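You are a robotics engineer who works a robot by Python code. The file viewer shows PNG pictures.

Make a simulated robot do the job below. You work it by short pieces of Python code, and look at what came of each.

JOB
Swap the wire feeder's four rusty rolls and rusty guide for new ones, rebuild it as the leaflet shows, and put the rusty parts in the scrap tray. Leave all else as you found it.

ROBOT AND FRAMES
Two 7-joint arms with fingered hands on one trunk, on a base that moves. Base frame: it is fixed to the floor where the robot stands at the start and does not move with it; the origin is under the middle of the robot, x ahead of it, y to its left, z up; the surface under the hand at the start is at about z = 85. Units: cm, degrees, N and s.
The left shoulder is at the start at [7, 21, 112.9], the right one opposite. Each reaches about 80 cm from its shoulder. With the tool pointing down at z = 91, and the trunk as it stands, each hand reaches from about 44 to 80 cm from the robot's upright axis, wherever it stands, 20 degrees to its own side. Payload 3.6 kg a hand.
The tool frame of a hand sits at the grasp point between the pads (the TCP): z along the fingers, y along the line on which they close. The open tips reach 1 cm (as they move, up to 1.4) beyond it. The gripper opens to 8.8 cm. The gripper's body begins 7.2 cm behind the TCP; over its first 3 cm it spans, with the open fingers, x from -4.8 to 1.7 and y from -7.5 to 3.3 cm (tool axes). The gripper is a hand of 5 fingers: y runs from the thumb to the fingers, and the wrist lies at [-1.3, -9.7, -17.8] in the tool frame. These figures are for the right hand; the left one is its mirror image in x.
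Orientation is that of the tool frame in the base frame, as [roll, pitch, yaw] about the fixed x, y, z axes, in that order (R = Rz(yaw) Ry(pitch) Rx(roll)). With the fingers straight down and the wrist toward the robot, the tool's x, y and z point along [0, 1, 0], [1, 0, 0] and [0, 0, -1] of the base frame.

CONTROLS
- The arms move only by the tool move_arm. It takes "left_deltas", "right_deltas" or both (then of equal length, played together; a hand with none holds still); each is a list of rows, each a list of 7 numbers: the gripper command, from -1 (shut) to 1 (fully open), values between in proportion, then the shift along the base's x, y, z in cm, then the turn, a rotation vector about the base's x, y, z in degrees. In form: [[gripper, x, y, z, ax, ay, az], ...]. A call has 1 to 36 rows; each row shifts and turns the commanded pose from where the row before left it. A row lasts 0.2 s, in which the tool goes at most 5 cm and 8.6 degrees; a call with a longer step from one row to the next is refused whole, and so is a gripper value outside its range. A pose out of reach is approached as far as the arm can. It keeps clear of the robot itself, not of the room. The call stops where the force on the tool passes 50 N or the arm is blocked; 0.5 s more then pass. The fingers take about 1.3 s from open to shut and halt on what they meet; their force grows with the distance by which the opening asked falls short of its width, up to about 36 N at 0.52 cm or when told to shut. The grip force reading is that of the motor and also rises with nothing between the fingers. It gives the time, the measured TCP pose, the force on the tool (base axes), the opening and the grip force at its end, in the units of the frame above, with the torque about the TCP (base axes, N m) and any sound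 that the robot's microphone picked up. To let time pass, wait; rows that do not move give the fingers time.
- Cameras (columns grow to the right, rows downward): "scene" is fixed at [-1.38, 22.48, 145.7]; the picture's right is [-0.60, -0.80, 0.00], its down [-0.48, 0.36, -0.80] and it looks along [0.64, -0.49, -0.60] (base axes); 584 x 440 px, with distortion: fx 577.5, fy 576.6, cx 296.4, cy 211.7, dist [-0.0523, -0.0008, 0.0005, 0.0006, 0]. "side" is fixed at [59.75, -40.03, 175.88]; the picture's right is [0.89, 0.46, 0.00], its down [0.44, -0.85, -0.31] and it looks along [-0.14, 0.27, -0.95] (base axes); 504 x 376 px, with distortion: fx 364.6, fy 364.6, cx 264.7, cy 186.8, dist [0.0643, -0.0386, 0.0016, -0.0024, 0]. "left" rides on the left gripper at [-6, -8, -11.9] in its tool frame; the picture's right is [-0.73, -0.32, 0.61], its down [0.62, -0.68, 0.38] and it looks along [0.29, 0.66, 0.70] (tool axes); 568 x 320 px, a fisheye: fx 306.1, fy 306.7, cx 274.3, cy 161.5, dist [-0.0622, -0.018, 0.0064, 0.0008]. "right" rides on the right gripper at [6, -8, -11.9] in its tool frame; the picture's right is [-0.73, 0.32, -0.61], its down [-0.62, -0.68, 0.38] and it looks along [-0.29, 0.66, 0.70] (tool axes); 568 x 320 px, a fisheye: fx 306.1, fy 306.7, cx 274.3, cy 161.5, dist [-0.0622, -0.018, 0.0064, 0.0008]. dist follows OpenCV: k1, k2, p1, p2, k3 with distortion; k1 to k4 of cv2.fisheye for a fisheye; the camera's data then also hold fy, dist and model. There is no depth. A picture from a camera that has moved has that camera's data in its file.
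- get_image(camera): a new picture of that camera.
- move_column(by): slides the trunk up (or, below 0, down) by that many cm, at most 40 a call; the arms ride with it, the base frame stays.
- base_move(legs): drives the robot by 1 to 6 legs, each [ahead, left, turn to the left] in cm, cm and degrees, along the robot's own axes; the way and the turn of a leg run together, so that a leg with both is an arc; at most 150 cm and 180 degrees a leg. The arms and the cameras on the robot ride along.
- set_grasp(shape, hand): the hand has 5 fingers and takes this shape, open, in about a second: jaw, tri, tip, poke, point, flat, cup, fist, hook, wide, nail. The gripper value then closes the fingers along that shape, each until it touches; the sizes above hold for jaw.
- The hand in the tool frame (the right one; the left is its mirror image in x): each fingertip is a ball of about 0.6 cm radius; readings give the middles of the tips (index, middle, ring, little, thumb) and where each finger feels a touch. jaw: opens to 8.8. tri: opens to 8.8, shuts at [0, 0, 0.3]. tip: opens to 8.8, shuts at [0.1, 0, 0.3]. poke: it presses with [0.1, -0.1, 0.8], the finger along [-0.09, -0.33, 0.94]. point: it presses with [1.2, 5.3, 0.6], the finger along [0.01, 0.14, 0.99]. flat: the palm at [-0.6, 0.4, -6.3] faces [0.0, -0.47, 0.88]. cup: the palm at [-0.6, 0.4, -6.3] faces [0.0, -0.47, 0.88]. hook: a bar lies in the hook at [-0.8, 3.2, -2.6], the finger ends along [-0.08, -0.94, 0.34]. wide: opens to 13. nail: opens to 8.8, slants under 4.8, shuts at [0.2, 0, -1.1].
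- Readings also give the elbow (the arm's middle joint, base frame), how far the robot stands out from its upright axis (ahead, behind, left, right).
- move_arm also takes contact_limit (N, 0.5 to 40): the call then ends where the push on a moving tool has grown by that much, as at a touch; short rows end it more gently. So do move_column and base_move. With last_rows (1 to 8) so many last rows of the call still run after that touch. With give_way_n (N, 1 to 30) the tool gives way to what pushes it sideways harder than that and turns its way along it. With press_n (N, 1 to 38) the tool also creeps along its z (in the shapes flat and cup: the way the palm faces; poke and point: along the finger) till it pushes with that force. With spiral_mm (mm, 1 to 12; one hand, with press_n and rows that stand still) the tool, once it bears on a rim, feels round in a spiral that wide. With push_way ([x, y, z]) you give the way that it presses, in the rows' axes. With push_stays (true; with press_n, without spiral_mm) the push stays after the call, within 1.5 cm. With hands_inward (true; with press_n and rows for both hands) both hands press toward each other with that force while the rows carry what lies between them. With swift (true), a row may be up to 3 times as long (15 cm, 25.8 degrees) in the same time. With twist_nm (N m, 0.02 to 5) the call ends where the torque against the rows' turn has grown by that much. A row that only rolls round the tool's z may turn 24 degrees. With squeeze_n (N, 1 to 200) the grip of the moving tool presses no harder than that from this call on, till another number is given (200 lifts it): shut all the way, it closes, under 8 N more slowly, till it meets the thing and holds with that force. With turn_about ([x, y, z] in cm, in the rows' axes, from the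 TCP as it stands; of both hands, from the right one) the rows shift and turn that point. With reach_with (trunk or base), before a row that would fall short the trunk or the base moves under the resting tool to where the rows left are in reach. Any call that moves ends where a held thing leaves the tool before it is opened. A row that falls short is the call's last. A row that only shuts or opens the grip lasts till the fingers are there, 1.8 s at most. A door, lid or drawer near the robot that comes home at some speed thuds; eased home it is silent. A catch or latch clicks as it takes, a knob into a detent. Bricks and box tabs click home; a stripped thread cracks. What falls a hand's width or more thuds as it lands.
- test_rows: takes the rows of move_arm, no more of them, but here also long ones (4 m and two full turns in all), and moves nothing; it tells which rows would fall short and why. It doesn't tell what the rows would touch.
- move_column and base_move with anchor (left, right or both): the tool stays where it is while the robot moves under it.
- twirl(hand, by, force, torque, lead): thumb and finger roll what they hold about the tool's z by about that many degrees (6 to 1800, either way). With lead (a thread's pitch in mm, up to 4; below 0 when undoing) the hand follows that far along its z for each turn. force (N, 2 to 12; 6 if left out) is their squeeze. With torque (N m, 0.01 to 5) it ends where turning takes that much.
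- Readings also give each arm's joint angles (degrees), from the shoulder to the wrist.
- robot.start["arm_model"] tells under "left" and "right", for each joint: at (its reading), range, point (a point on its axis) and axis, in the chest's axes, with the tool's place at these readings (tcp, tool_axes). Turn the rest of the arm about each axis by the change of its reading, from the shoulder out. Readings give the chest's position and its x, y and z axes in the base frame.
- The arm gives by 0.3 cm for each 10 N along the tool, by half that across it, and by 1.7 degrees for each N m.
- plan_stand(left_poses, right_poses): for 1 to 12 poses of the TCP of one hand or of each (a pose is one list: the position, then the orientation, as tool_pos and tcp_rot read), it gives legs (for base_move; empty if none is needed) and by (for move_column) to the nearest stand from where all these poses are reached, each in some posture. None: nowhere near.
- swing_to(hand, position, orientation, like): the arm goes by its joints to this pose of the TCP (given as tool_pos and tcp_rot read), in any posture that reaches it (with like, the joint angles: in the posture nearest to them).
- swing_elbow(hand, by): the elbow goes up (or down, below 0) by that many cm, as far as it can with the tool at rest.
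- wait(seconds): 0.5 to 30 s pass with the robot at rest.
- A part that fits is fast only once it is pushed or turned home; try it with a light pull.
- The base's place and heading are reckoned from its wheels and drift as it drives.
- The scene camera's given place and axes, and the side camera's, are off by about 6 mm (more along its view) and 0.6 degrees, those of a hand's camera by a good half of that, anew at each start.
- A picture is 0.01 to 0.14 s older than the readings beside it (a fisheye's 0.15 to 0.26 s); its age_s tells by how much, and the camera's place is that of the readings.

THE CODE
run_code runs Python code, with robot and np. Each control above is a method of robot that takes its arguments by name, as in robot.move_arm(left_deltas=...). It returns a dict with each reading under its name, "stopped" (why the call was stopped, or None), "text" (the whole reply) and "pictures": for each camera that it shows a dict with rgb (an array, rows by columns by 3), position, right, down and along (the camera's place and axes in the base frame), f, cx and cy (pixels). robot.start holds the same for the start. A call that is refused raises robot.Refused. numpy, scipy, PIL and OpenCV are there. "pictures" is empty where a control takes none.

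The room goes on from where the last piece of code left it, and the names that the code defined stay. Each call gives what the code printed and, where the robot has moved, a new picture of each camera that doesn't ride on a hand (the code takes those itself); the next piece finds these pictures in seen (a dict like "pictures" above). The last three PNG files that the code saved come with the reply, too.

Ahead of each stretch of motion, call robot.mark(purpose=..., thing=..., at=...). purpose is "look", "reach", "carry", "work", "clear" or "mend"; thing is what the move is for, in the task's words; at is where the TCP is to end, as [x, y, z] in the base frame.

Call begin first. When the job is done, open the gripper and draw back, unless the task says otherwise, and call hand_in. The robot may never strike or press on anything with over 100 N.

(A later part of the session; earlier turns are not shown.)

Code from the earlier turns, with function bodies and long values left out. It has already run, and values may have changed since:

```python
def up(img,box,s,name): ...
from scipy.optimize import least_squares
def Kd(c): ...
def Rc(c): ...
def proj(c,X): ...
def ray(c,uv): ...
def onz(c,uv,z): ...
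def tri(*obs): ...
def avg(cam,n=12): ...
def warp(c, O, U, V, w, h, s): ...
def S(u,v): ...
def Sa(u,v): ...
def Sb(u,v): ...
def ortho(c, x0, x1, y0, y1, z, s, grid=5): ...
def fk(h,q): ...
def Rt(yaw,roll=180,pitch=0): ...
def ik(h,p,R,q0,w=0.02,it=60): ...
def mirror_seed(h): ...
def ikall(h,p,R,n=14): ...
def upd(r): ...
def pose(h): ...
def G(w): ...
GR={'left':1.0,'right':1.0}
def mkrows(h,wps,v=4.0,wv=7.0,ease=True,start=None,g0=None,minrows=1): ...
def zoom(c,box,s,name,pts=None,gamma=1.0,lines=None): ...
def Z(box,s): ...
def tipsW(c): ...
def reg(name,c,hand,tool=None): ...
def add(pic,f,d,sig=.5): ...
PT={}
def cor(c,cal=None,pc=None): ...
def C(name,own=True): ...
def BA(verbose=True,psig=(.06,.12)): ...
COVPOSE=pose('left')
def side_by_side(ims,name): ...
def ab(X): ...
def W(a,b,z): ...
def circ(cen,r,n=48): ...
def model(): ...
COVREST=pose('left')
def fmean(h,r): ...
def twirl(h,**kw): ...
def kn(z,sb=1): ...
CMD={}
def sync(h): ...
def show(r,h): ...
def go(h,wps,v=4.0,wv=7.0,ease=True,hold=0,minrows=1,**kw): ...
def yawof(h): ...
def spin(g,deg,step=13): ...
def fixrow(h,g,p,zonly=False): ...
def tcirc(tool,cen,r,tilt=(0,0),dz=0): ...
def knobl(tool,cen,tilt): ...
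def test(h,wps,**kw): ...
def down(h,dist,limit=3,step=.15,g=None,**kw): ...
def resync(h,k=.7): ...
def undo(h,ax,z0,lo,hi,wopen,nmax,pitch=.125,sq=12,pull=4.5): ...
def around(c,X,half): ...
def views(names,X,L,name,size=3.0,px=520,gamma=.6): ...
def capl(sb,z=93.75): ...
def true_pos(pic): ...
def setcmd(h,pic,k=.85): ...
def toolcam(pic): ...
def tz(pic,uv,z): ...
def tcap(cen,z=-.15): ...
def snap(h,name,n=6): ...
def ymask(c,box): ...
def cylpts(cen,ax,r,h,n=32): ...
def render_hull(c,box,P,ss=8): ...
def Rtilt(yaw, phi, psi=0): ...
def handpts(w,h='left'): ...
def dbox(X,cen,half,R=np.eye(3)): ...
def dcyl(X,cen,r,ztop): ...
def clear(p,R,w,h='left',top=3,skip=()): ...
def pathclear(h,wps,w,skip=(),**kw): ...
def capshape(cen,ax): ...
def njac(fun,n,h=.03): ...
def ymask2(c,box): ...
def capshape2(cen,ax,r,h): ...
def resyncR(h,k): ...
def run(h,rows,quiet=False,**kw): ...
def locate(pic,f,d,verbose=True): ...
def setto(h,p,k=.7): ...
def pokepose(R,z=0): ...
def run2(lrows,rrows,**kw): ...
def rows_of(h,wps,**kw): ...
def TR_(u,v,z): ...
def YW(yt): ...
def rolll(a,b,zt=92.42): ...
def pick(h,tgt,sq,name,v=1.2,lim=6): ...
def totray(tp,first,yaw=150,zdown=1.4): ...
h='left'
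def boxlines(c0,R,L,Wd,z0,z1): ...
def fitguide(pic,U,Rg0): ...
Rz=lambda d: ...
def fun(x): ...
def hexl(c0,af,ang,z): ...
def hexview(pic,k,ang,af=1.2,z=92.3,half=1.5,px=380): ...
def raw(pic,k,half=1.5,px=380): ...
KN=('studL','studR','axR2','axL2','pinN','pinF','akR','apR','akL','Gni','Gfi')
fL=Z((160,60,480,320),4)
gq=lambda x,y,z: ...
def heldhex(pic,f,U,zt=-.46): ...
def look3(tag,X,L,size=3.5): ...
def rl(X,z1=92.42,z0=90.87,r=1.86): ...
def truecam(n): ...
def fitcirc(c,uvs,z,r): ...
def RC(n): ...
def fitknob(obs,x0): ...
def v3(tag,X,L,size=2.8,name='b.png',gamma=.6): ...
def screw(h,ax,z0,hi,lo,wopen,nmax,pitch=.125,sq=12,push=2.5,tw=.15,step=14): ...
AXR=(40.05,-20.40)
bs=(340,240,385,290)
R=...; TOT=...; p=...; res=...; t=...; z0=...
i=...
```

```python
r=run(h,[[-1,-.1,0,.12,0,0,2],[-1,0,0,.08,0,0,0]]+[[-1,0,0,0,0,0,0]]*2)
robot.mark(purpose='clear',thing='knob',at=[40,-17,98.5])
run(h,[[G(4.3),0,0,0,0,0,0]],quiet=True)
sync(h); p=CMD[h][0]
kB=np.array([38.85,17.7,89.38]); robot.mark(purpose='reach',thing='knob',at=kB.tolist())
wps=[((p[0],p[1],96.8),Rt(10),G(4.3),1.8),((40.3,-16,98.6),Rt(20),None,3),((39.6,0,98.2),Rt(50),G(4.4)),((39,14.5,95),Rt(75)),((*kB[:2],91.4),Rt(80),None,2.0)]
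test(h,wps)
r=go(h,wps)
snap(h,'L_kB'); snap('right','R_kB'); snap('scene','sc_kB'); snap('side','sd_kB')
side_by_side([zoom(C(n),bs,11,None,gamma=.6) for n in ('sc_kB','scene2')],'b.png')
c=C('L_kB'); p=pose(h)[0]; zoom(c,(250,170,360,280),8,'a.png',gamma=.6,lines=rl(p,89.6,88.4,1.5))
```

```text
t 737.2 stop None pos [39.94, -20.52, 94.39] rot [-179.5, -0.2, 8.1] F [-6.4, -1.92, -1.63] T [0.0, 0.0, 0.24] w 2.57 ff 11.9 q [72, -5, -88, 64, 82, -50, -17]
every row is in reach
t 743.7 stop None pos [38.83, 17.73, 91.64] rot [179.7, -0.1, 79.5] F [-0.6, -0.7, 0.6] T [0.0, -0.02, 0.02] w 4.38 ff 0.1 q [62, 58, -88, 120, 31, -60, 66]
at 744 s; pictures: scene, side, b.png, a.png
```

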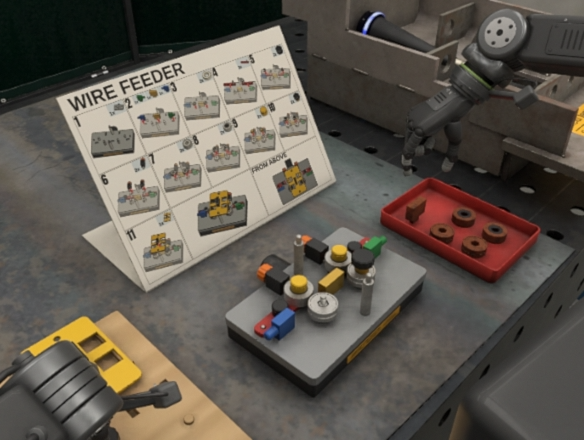

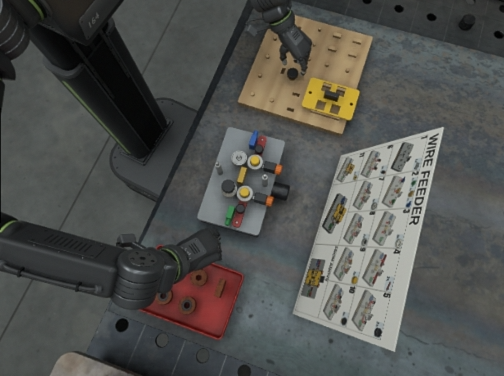

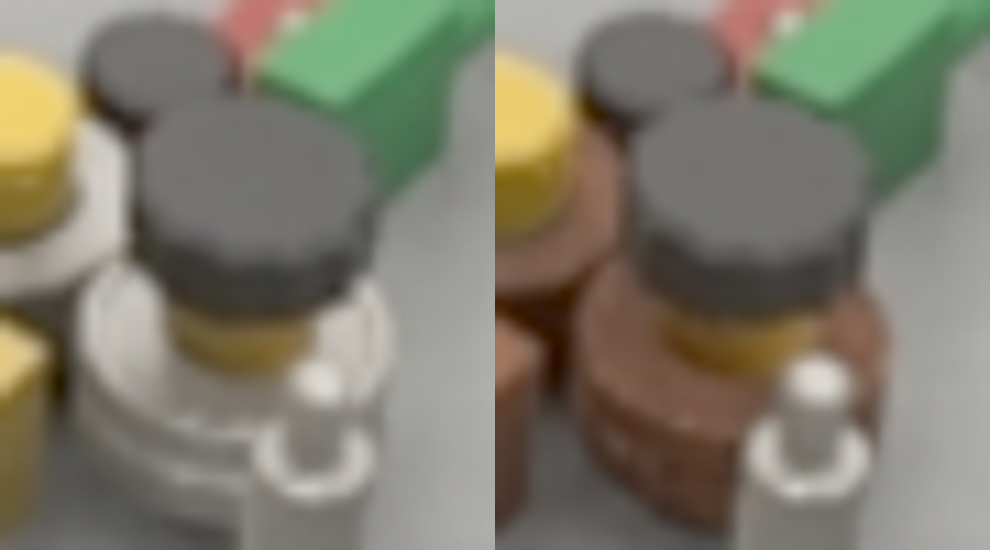

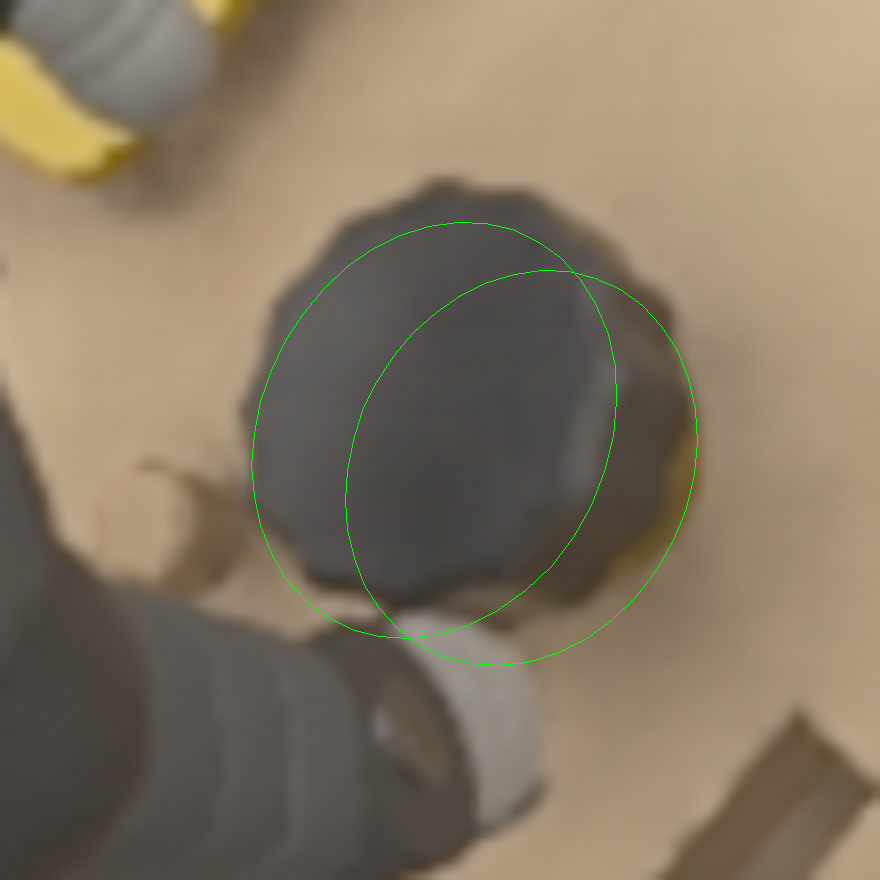

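```python
f=Z((250,170,360,280),8); d=onz(c,f(428,390),89.65)-p; print(d.round(2))
pc=CMD[h][0]; tg=np.r_[pc[:2]+d[:2]*.9,89.35]
r=go(h,[((*tg[:2],90.6),None,None,1.0),(tg,None,None,.8)],contact_limit=4)
if not r['stopped']:
    r=run(h,[[-1,0,0,0,0,0,0]],squeeze_n=10); print(r['left_fingertips'],r.get('left_touch'))
    snap(h,'L_kB2')
    r=run(h,[[-1,0,0,x,0,0,0] for x in (.3,.6,.8)]); print(r['left_fingertips'],r.get('left_touch'))
    snap(h,'L_kB3')
    side_by_side([zoom(C(n),(240,160,350,270),6.5,None,gamma=.6) for n in ('L_kB2','L_kB3')],'a.png')
```

```text
[ 0.18 -0.18 -1.99]
t 745.1 stop None pos [39.11, 17.58, 89.65] rot [179.7, -0.1, 79.5] F [-0.4, -0.2, -0.1] T [-0.03, -0.02, 0.03] w 4.38 ff 0.1 q [60, 56, -90, 117, 28, -58, 68]
t 746.8 stop None pos [39.11, 17.6, 89.63] rot [179.7, -0.1, 79.5] F [0.1, -0.08, -0.02] T [0.01, 0.0, 0.0] w 2.38 ff 9.6 q [60, 56, -90, 117, 28, -58, 68]
[[0.04, 1.75, 0.31], [0.67, -0.24, -4.54], [2.14, -0.58, -5.04], [2.97, -0.54, -5.66], [-0.05, -1.97, 0.19]] [[0.0, 1.4, 0.35], None, None, None, [-0.02, -1.68, 0.21]]
t 748.0 stop None pos [39.04, 17.51, 91.21] rot [179.7, -0.1, 79.6] F [-0.1, -0.2, 0.2] T [0.04, 0.04, 0.04] w 2.39 ff 9.9 q [62, 57, -89, 119, 31, -59, 67]
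[[0.04, 1.75, 0.31], [0.73, -0.25, -4.91], [2.09, -0.53, -5.35], [3.04, -0.47, -5.81], [-0.05, -1.97, 0.19]] [[0.05, 1.43, 0.27], None, None, None, [-0.04, -1.63, 0.17]]
at 748 s; pictures: scene, side, a.png
```

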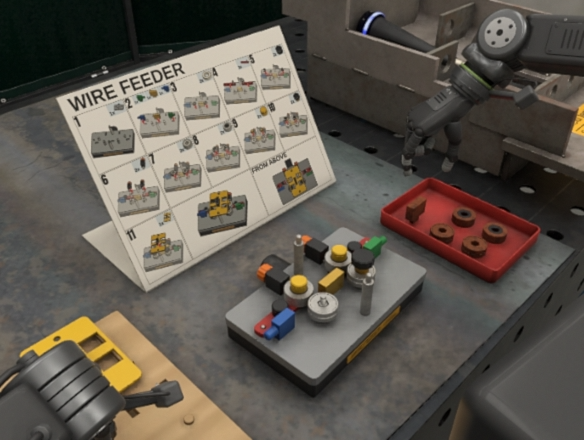

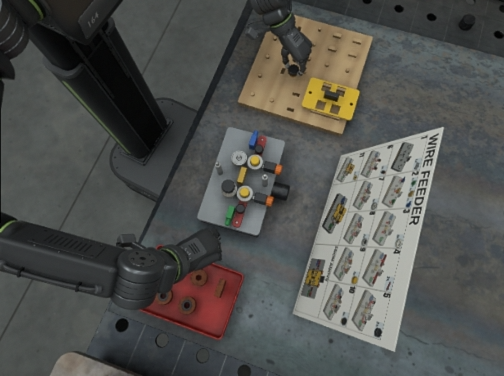

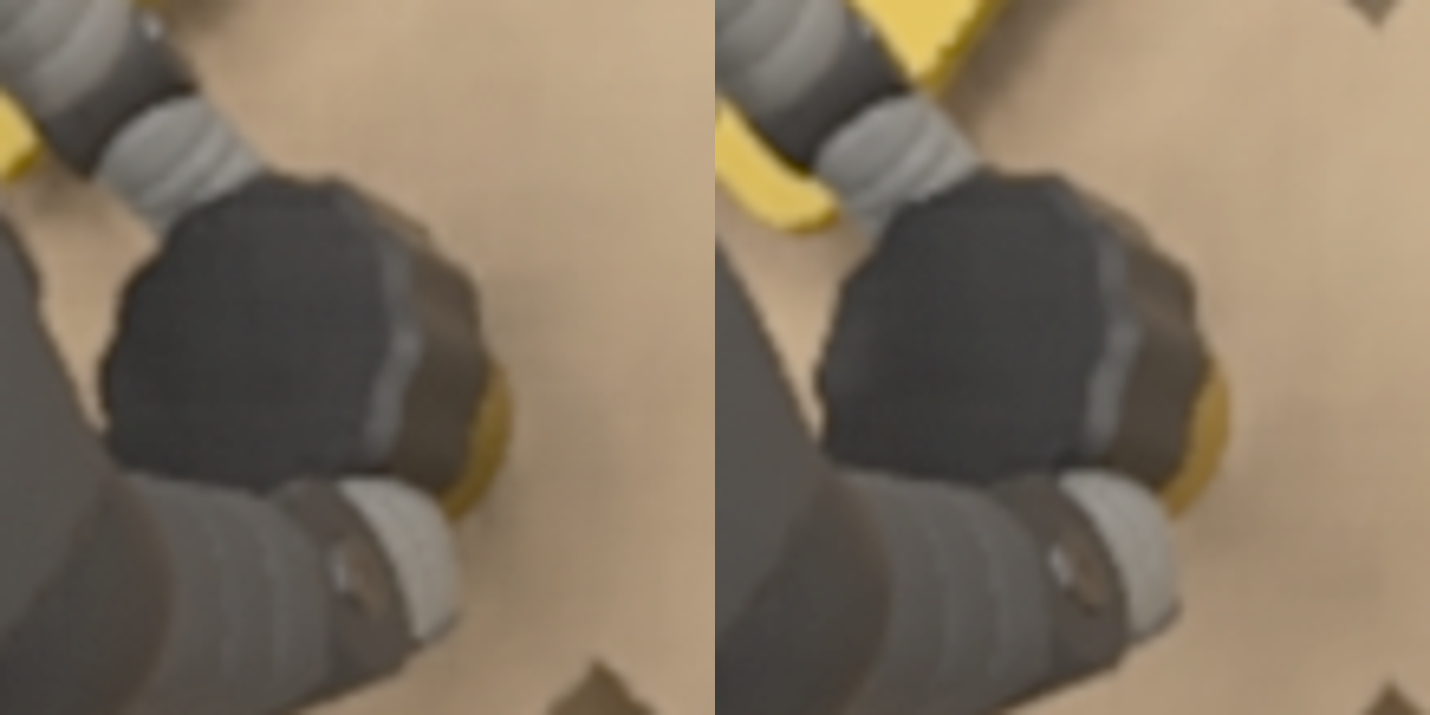

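```python
sL=PT['studL']; robot.mark(purpose='carry',thing='knob',at=np.r_[sL[:2],95.3].round(1).tolist())
wps=[((38.9,14,95.5),None),((38.4,0,98.0),Rt(83)),(np.r_[sL[:2]+[0,.9],97.8],Rt(85),None,2.2),(np.r_[sL[:2]+[0,0],96.45],None,None,.9)]
test(h,wps)
r=go(h,wps); print(r.get('left_touch'))
snap(h,'L_kBd'); snap('right','R_kBd'); snap('scene','sc_kBd'); snap('side','sd_kBd')
zoom(C('L_kBd'),(160,60,480,320),4,'a.png',gamma=.7,pts=[PT[k] for k in KN])
zoom(C('sc_kBd'),(285,255,355,325),14,'c.png',gamma=.7,pts=[PT[k] for k in KN])
zoom(RC('R_kBd'),(150,0,240,90),10,'b.png',gamma=.7,pts=[PT[k] for k in KN])
```

```text
every row is in reach
t 751.1 stop None pos [38.51, -12.25, 96.34] rot [-179.9, -0.2, 84.6] F [0.1, 0.1, -0.6] T [-0.05, -0.01, 0.0] w 2.39 ff 9.5 q [92, -2, -110, 94, 52, -74, 103]
[[-0.01, 1.39, 0.27], None, None, None, [-0.06, -1.57, 0.2]]
at 751 s; pictures: scene, side, a.png, c.png, b.png
```

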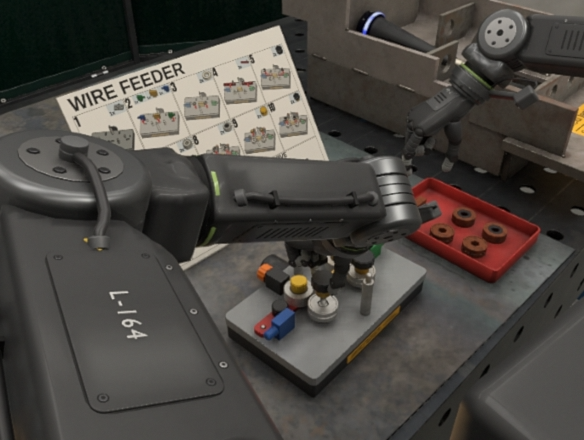

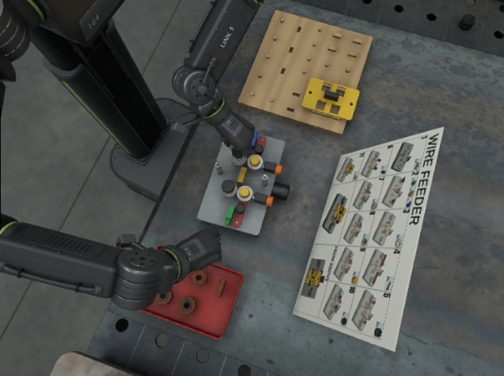

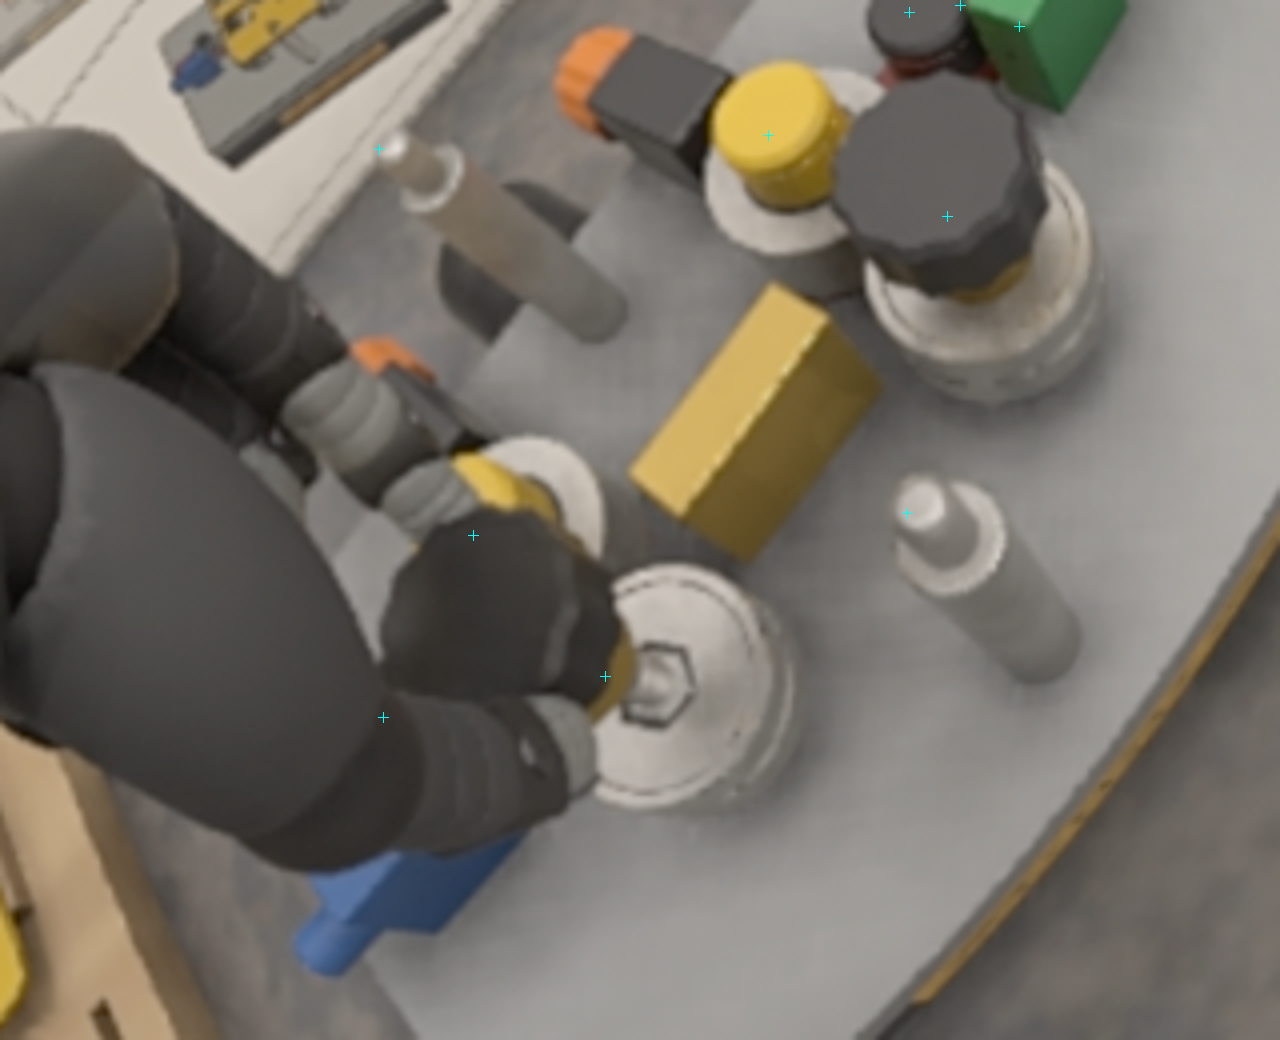

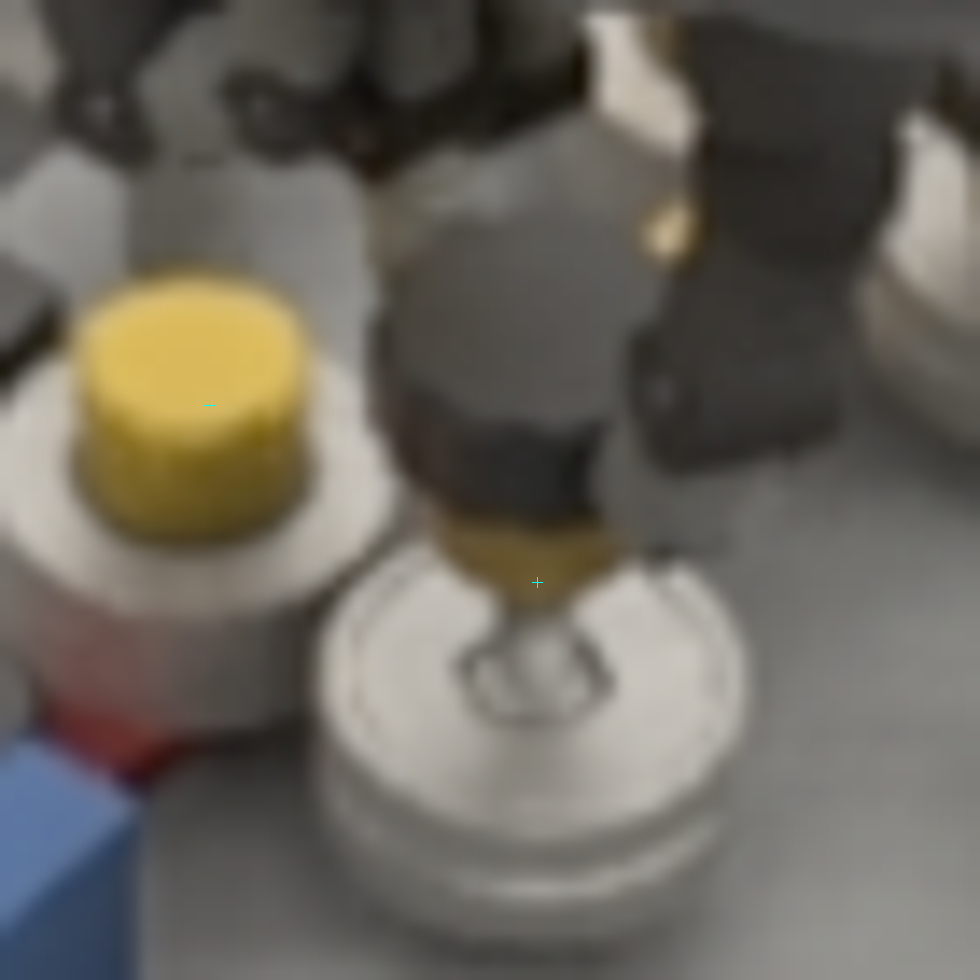

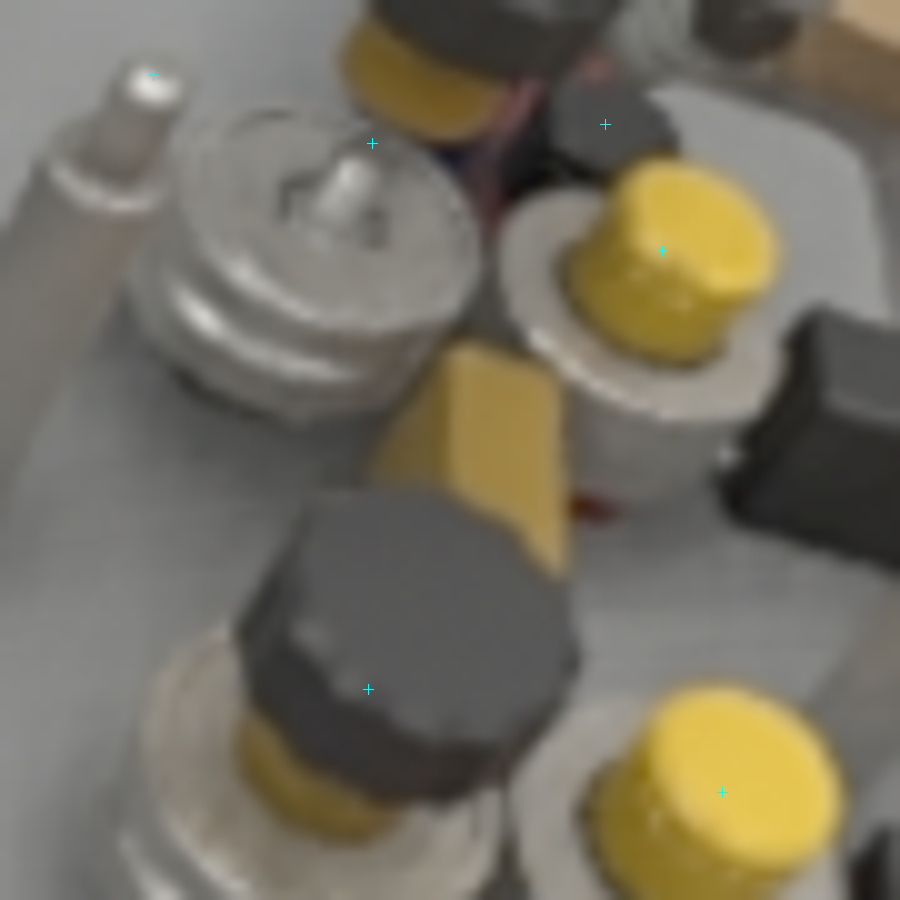

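```python
pT=locate('L_kBd',fL,{'pinN':(922,503),'pinF':(395,147),'Gni':(1025,26),'akR':(915,12),(*sL[:2],92.42):(655,686)})
fR2=Z((150,0,240,90),10); fS2=Z((285,255,355,325),14)
def fitknob2(obs,x0):
    def fun(x):
        ax=np.array([x[3],x[4],1]); ax/=np.linalg.norm(ax); o=[]
        for c,f,top,arc in obs:
            if top: o.append((proj(c,x[:3]+ax*2.4)[0]-f(*top))/.7)
            for u in arc:
                P=onz(c,f(*u),x[2]); o.append([(np.linalg.norm(P[:2]-x[:2])-x[5])/.05])
        return np.r_[np.concatenate(o),x[3:5]/.04,(x[5]-.92)/.04,(x[2]-x0[2])/.15]
    s=least_squares(fun,np.r_[x0,0,0,.92]); print('hub',s.x[:3].round(2),'tilt',np.degrees(s.x[3:5]).round(1),'r',s.x[5].round(2),'res',s.fun.round(1)); return s.x
obs=[(truecam('L_kBd'),fL,(476,621),[(628,632),(637,665),(626,700),(608,715)]),(RC('R_kBd'),fR2,None,[(340,60),(365,108),(430,141),(485,130)]),(C('sc_kBd'),fS2,(535,315),[(455,565),(535,610),(610,578)])]
x=fitknob2(obs,np.r_[sL[:2],pT[2]-2.4]); print(sL.round(2))
ims=[zoom(c,around(c,x[:3]+[0,0,.8],int(2.8*c['f']/np.linalg.norm(x[:3]-c['position']))),520/(2*int(2.8*c['f']/np.linalg.norm(x[:3]-c['position']))),None,gamma=.6,lines=rl(x,x[2],x[2],x[5])+rl(x[:2]+2.4*x[3:5],x[2]+2.4,x[2]+2.4,1.5)+rl(sL,92.42,92.42,1.88)) for c,_,_,_ in obs]
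side_by_side(ims,'b.png')
```

```text
located [ 38.65 -12.08  96.61] off [ 0.14  0.17  0.27 -0.08 -0.11 -0.02] res 0.48 cmd [ 38.49 -12.23  96.42]
hub [ 38.49 -12.04  94.35] tilt [ 0.  -0.6] r 0.95 res [-0.1 -0.3 -1.1  0.5  1.  -0.2 -1.5 -1.8  0.4  2.  -0.1  1.1 -2.5  2.8
  1.3  0.  -0.3  0.7  0.9]
[ 38.47 -12.22  93.53]
at 751 s; pictures: b.png
```

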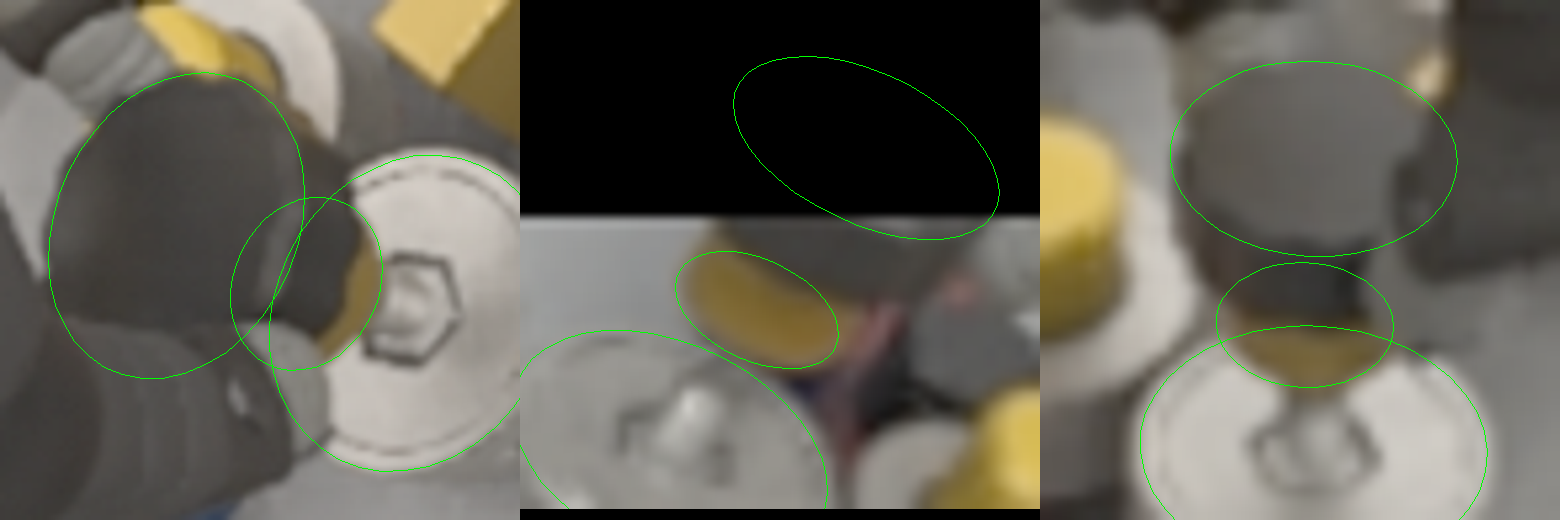

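```python
robot.mark(purpose='work',thing='knob',at=np.r_[sL[:2],94.7].round(1).tolist())
rows=[[-1,-.02,-.11,-.2,0,0,0],[-1,-.01,-.05,-.25,0,0,0]]+[[-1,0,0,-.12,0,0,0]]*11
r=run(h,rows,contact_limit=2.5); print(r.get('left_touch'))
snap(h,'L_kBe'); snap('right','R_kBe'); snap('scene','sc_kBe')
v3('kBe',np.r_[sL[:2],94.2],rl(sL,95.35,95.35,1.5)+rl(sL,92.95,92.95,.92))
```

```text
t 753.5 stop stopped in row 10 (left hand): the force on the tool changed by as muc pos [38.56, -12.51, 95.3] rot [180.0, -0.1, 84.6] F [-1.3, 2.4, 0.0] T [-0.02, -0.04, -0.03] w 2.39 ff 10.2 q [88, -2, -110, 93, 48, -75, 102]
[[-0.04, 1.35, 0.25], None, None, None, [0.04, -1.67, 0.22]]
at 754 s; pictures: scene, side, b.png
```

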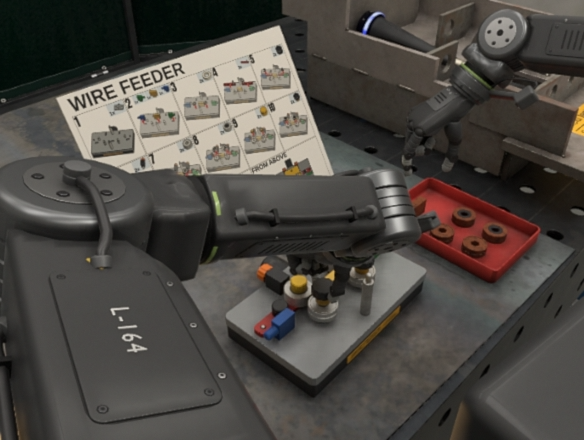

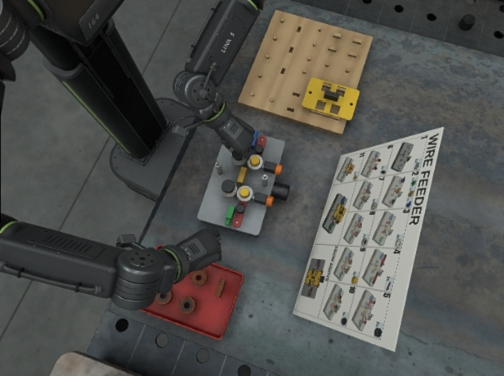

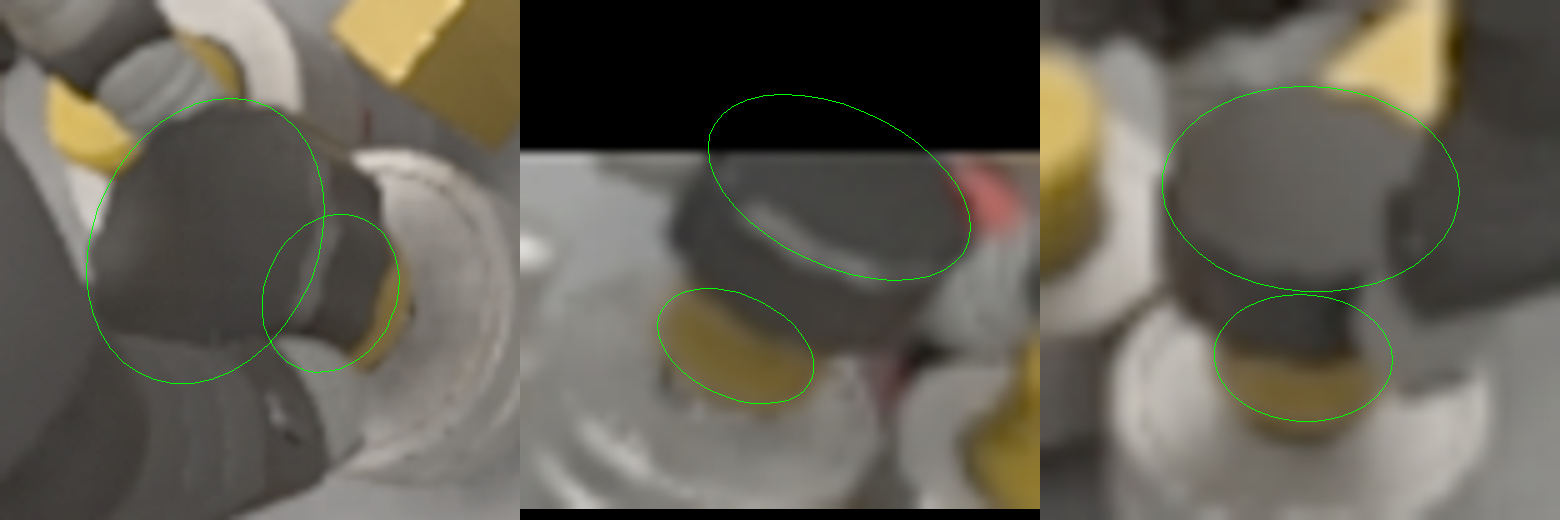

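```python
sync(h); TOT=0; AXL=(38.43,-12.27); z0=95.15
run(h,[[-1,-.05,.1,0,0,0,0]],quiet=True)
def screwn(AX,z0,hi,lo,n):
    global TOT
    for i in range(n):
        res,z0,t=screw(h,AX,z0,hi,lo,4.3,1); TOT+=t
        p,R=CMD[h]; CMD[h]=(np.r_[p[:2],.5*(p[2]+pose(h)[0][2]-.1)],R)
        if res is not False: break
    print(res,z0,TOT); return res,z0
res,z0=screwn(AXL,z0,85,-25,4)
snap('left','L_kBf'); snap('right','R_kBf'); snap('scene','sc_kBf')
bs=(300,272,345,322)
side_by_side([zoom(C(n),bs,11,None,gamma=.6) for n in ('sc_kBe','sc_kBf','scene2')],'c.png')
```

```text
0 t 756.4 z0 95.15 z 95.31->95.17 turn 110 xy [38.47, -12.33] F [-1.0, 1.7, 3.7] T 0.0 w 2.45 10.5 None []
0 t 765.2 z0 95.11 z 95.03->94.87 turn 110 xy [38.36, -12.15] F [2.8, 0.6, 3.2] T 0.03 w 2.52 12.0 None []
0 t 773.4 z0 95.07 z 95.07->94.98 turn 110 xy [38.57, -12.23] F [1.4, -1.3, 4.2] T 0.03 w 2.54 12.1 None []
0 t 782.0 z0 95.04 z 94.92->94.79 turn 110 xy [38.39, -12.03] F [0.2, 1.0, 3.2] T 0.03 w 2.57 12.6 None []
False 94.9975 439.2
at 782 s; pictures: scene, side, c.png
```

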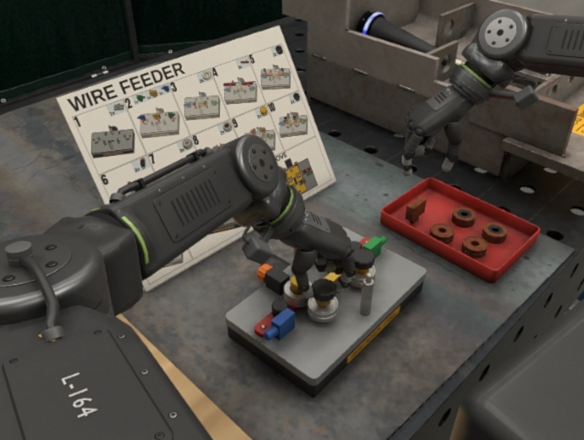

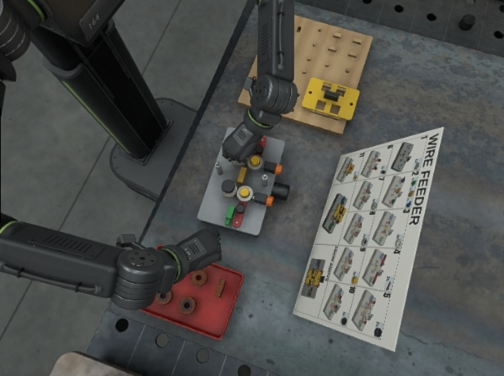

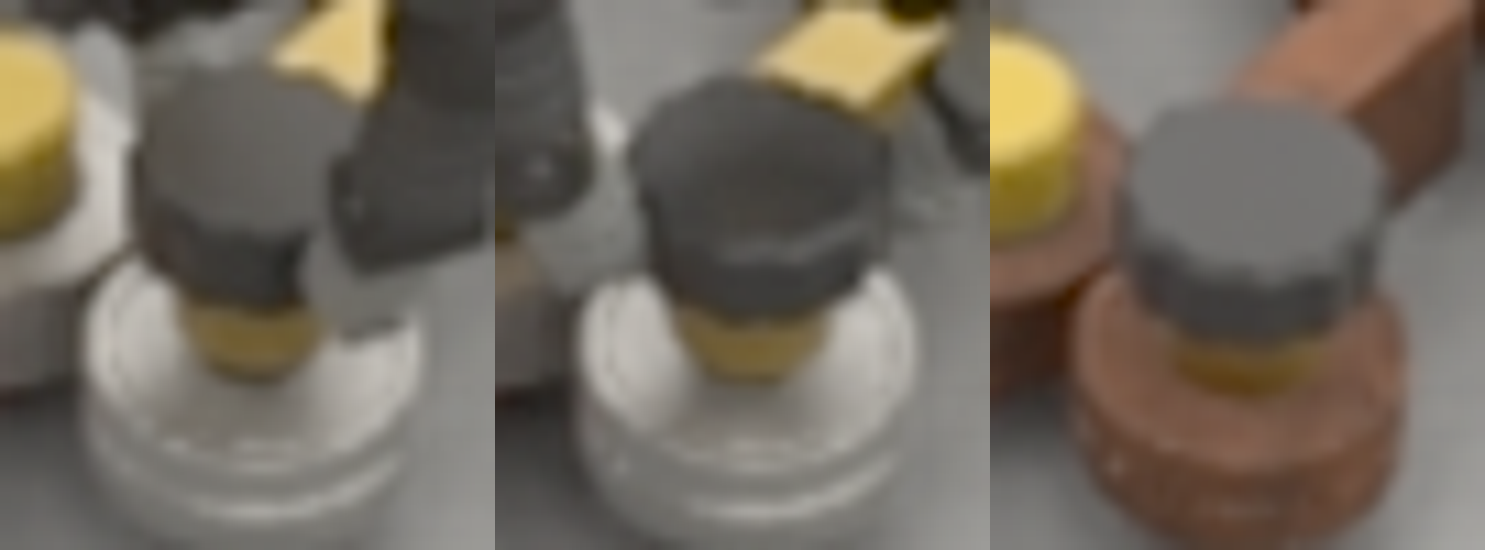

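```python
res,z0=screwn((38.46,-12.24),z0+.05,85,-25,12)
snap('left','L_kBg'); snap('right','R_kBg'); snap('scene','sc_kBg')
side_by_side([zoom(C(n),bs,11,None,gamma=.6) for n in ('sc_kBf','sc_kBg','scene2')],'c.png')
```

```text
0 t 790.0 z0 95.05 z 94.90->94.67 turn 110 xy [38.49, -12.19] F [5.8, -3.2, 2.6] T -0.01 w 2.41 11.5 None []
0 t 798.0 z0 95.01 z 95.08->94.86 turn 110 xy [38.31, -12.23] F [1.2, 1.0, 2.7] T 0.05 w 2.32 11.8 None []
0 t 805.8 z0 94.97 z 95.05->94.85 turn 110 xy [38.52, -12.15] F [0.4, 2.1, 2.7] T 0.03 w 2.45 11.8 None []
0 t 813.9 z0 94.93 z 94.82->94.75 turn 110 xy [38.56, -12.23] F [1.0, 0.7, 4.2] T 0.0 w 2.64 11.6 None []
0 t 821.9 z0 94.90 z 94.86->94.75 turn 110 xy [38.41, -12.05] F [-0.2, 1.4, 3.6] T 0.01 w 2.46 12.4 None []
0 t 830.0 z0 94.86 z 94.86->94.71 turn 110 xy [38.56, -12.25] F [-0.4, 0.2, 2.1] T 0.0 w 2.45 12.5 None []
0 t 838.0 z0 94.82 z 94.74->94.68 turn 110 xy [38.31, -12.24] F [1.8, 1.8, 4.3] T 0.01 w 2.52 11.9 None []
0 t 845.7 z0 94.78 z 94.70->94.56 turn 110 xy [38.45, -12.25] F [1.1, -0.4, 3.4] T 0.01 w 2.58 12.5 None []
0 t 853.8 z0 94.74 z 94.48->94.35 turn 110 xy [38.46, -12.27] F [0.1, 0.8, 3.3] T 0.05 w 2.53 11.6 None []
0 t 862.3 z0 94.70 z 94.79->94.54 turn 109 xy [38.54, -12.22] F [0.6, 0.4, 1.0] T 0.16 w 2.5 12.5 stopped in row 9 (left hand): the torque grew by the amount asked; the commanded pose is now the measured one []
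True 94.6664236111111 1536.7000000000003
at 862 s; pictures: scene, side, c.png
```

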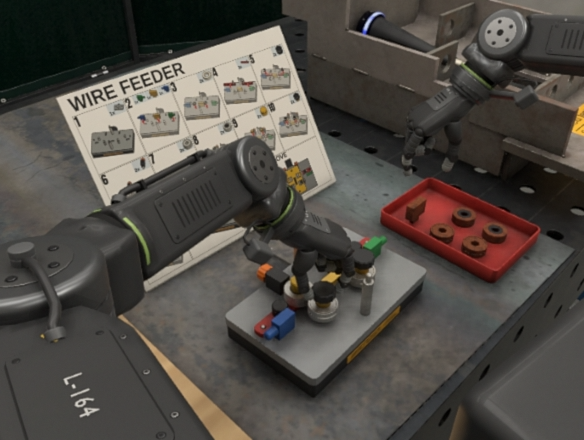

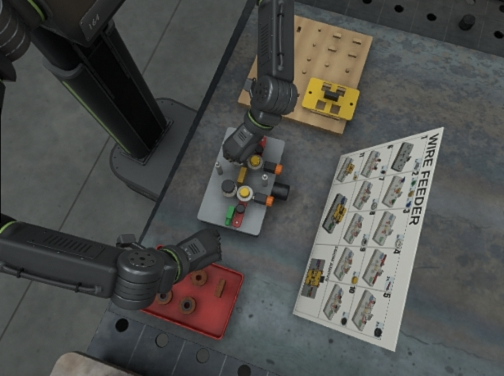

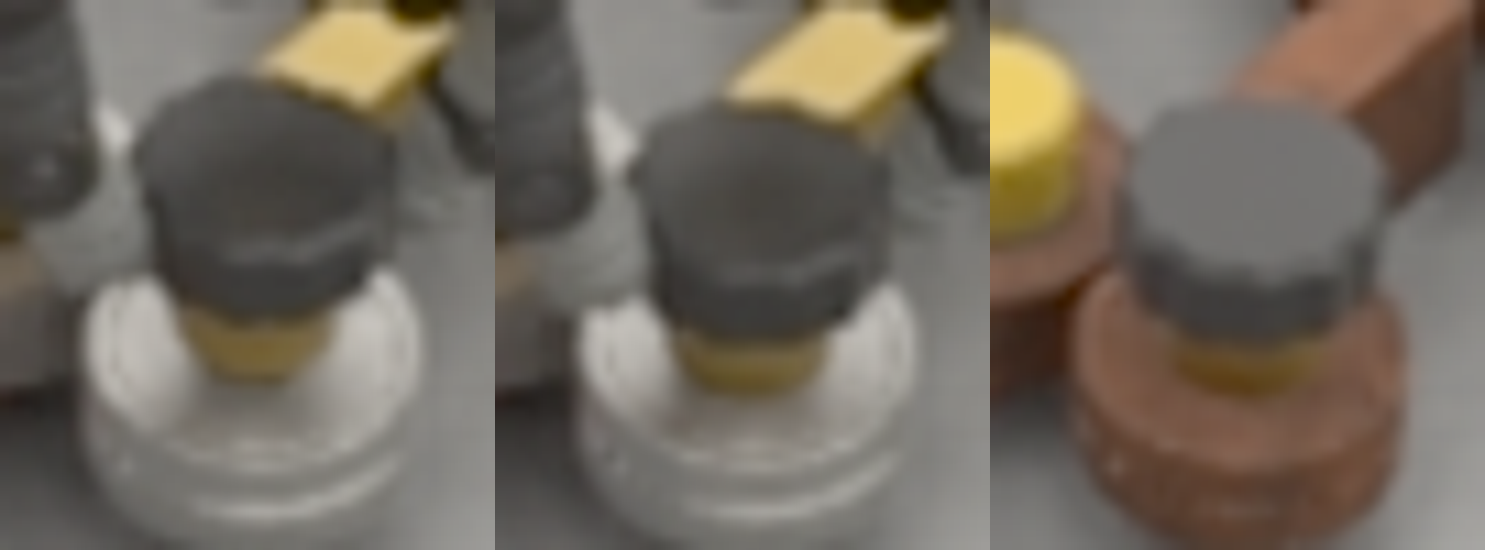

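```python
sync(h)
d=np.array([38.46,-12.24,94.55])-CMD[h][0]
run(h,[[G(4.3),0,0,0,0,0,0],[G(4.3),*d,0,0,0]]+spin(G(4.3),36-yawof(h),14),quiet=True)
r=run(h,[[-1,0,0,0,0,0,0]],squeeze_n=12); snap('left','L_kBh')
names=['L_kBh']
for i in range(4):
    r=run(h,[[-1,0,0,0,0,0,-4 if i==0 else -3]]*(4 if i==0 else 2)+[[-1,0,0,0,0,0,0]]*2,twist_nm=.3 if i==0 else .15); print(r['left_fingertips'][0],r['left_fingertips'][4])
    snap('left','L_kBi%d'%i); names.append('L_kBi%d'%i)
    if abs(r['left_wrist_torque'][2])>.27: break
side_by_side([zoom(C(n),(230,150,370,290),2.8,None,gamma=.6) for n in names[:4]],'c.png')
```

```text
t 867.3 stop None pos [38.48, -12.25, 94.65] rot [179.7, -0.4, 35.9] F [-0.28, -0.15, 0.14] T [-0.03, 0.0, 0.04] w 2.31 ff 12.1 q [89, 9, -111, 94, 57, -40, 50]
t 869.1 stop None pos [38.65, -12.28, 94.5] rot [179.9, -0.3, 20.1] F [2.35, 1.38, 0.33] T [-0.01, -0.04, 0.2] w 2.33 ff 11.9 q [92, 9, -115, 90, 79, -29, 20]
[-0.03, 1.68, 0.31] [-0.28, -2.08, 0.37]
t 870.3 stop None pos [38.62, -12.31, 94.5] rot [179.7, 0.0, 14.3] F [0.58, 0.91, -0.17] T [0.0, -0.03, 0.24] w 2.37 ff 12.1 q [90, 9, -113, 88, 89, -30, 4]
[-0.03, 1.68, 0.31] [-0.17, -1.97, 0.26]
t 871.3 stop None pos [38.52, -12.34, 94.62] rot [179.6, -0.3, 8.4] F [-0.64, 0.02, 1.38] T [0.05, 0.01, 0.3] w 2.53 ff 11.8 q [88, 10, -110, 85, 95, -32, -10]
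[-0.03, 1.68, 0.31] [-0.2, -2.06, 0.22]
at 871 s; pictures: scene, side, c.png
```

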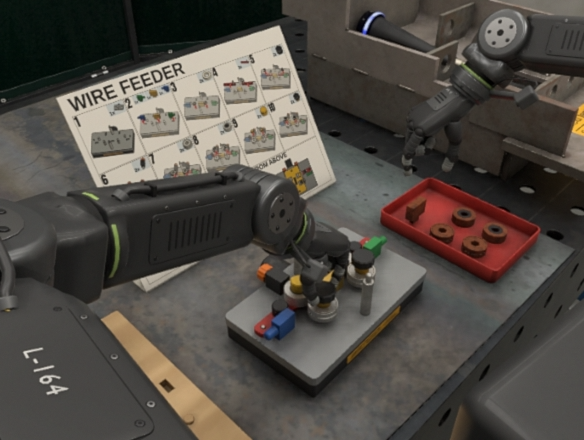

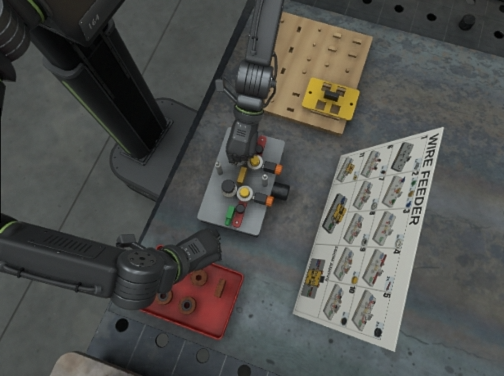

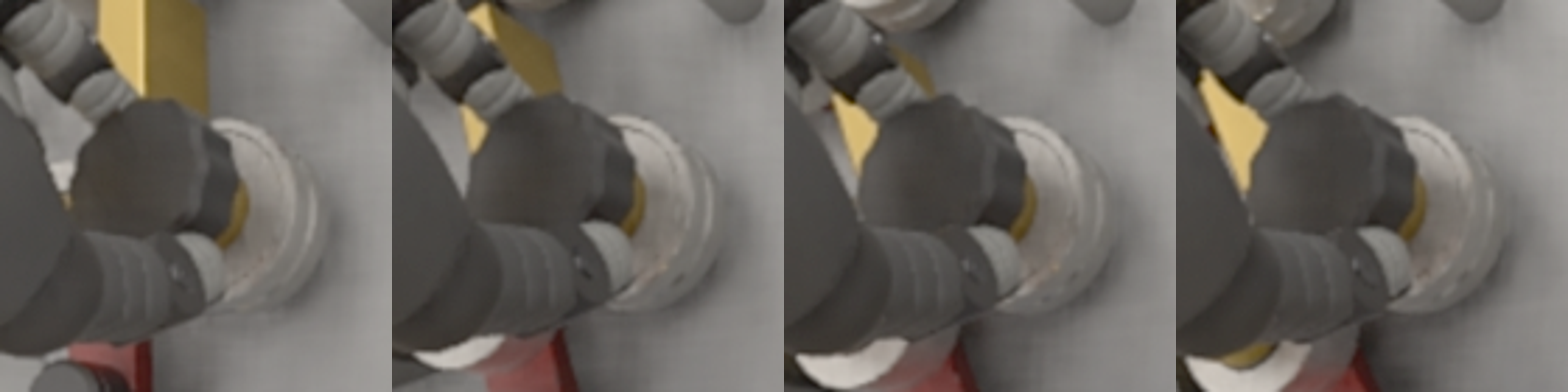

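```python
r=run(h,[[-1,0,0,.12,0,0,2],[-1,0,0,.08,0,0,0]]+[[-1,0,0,0,0,0,0]]*2)
robot.mark(purpose='clear',thing='knob',at=[43,0,98.5])
run(h,[[G(4.3),0,0,0,0,0,0]],quiet=True)
sync(h); p=CMD[h][0]
go(h,[((p[0],p[1],96.8),Rt(10),G(4.3),1.8),((40,-7.5,98.8),Rt(10),None,3),((44,1,98.5),Rt(9),G(5.5))],quiet=True)
print(COVREST,COVPOSE)
cp=np.array([51.23,15.84,90.15]); robot.mark(purpose='reach',thing='cover',at=cp.tolist())
upd(robot.set_grasp(shape='tri',hand='left')); GR[h]=1
wps=[((49.5,13,96),Rt(8.6),G(3.0)),((*cp[:2],92.3),Rt(8.6),None,2.0)]
test(h,wps)
r=go(h,wps)
snap(h,'L_cv'); snap('right','R_cv'); snap('scene','sc_cv'); snap('side','sd_cv')
side_by_side([zoom(C(n),(250,225,395,345),5,None,gamma=.7) for n in ('sc_cv','scene2')],'b.png')
c=C('L_cv'); hb=boxlines(np.r_[cp[:2],0],Rz(8.6),3.85,1.22,88.4,90.63)
zoom(c,(160,60,480,320),4,'a.png',gamma=.8,lines=hb)
```

```text
t 872.1 stop None pos [38.56, -12.44, 94.66] rot [179.5, -0.4, 10.2] F [-1.69, -0.28, -3.57] T [-0.01, 0.01, 0.24] w 2.56 ff 12.1 q [90, 9, -113, 86, 95, -30, -6]
(array([51.23, 15.84, 90.2 ]), array([[ 9.88754875e-01,  1.49535343e-01,  1.72570456e-03],
       [ 1.49535116e-01, -9.88756381e-01,  2.60988277e-04],
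       [ 1.74532837e-03,  1.22460635e-16, -9.99998477e-01]])) (array([ 41.12, -15.88,  97.77]), array([[ 9.79924705e-01,  1.99366720e-01,  6.95923962e-04],
       [ 1.99367934e-01, -9.79918735e-01, -3.42057556e-03],
       [ 0.00000000e+00,  3.49065142e-03, -9.99993908e-01]]))
every row is in reach
t 879.2 stop None pos [51.21, 15.9, 92.22] rot [180.0, 0.0, 8.4] F [0.2, 0.3, -0.4] T [0.0, 0.01, 0.0] w 2.93 ff 0.0 q [77, 33, -94, 58, 123, -57, -71]
at 879 s; pictures: scene, side, b.png, a.png
```

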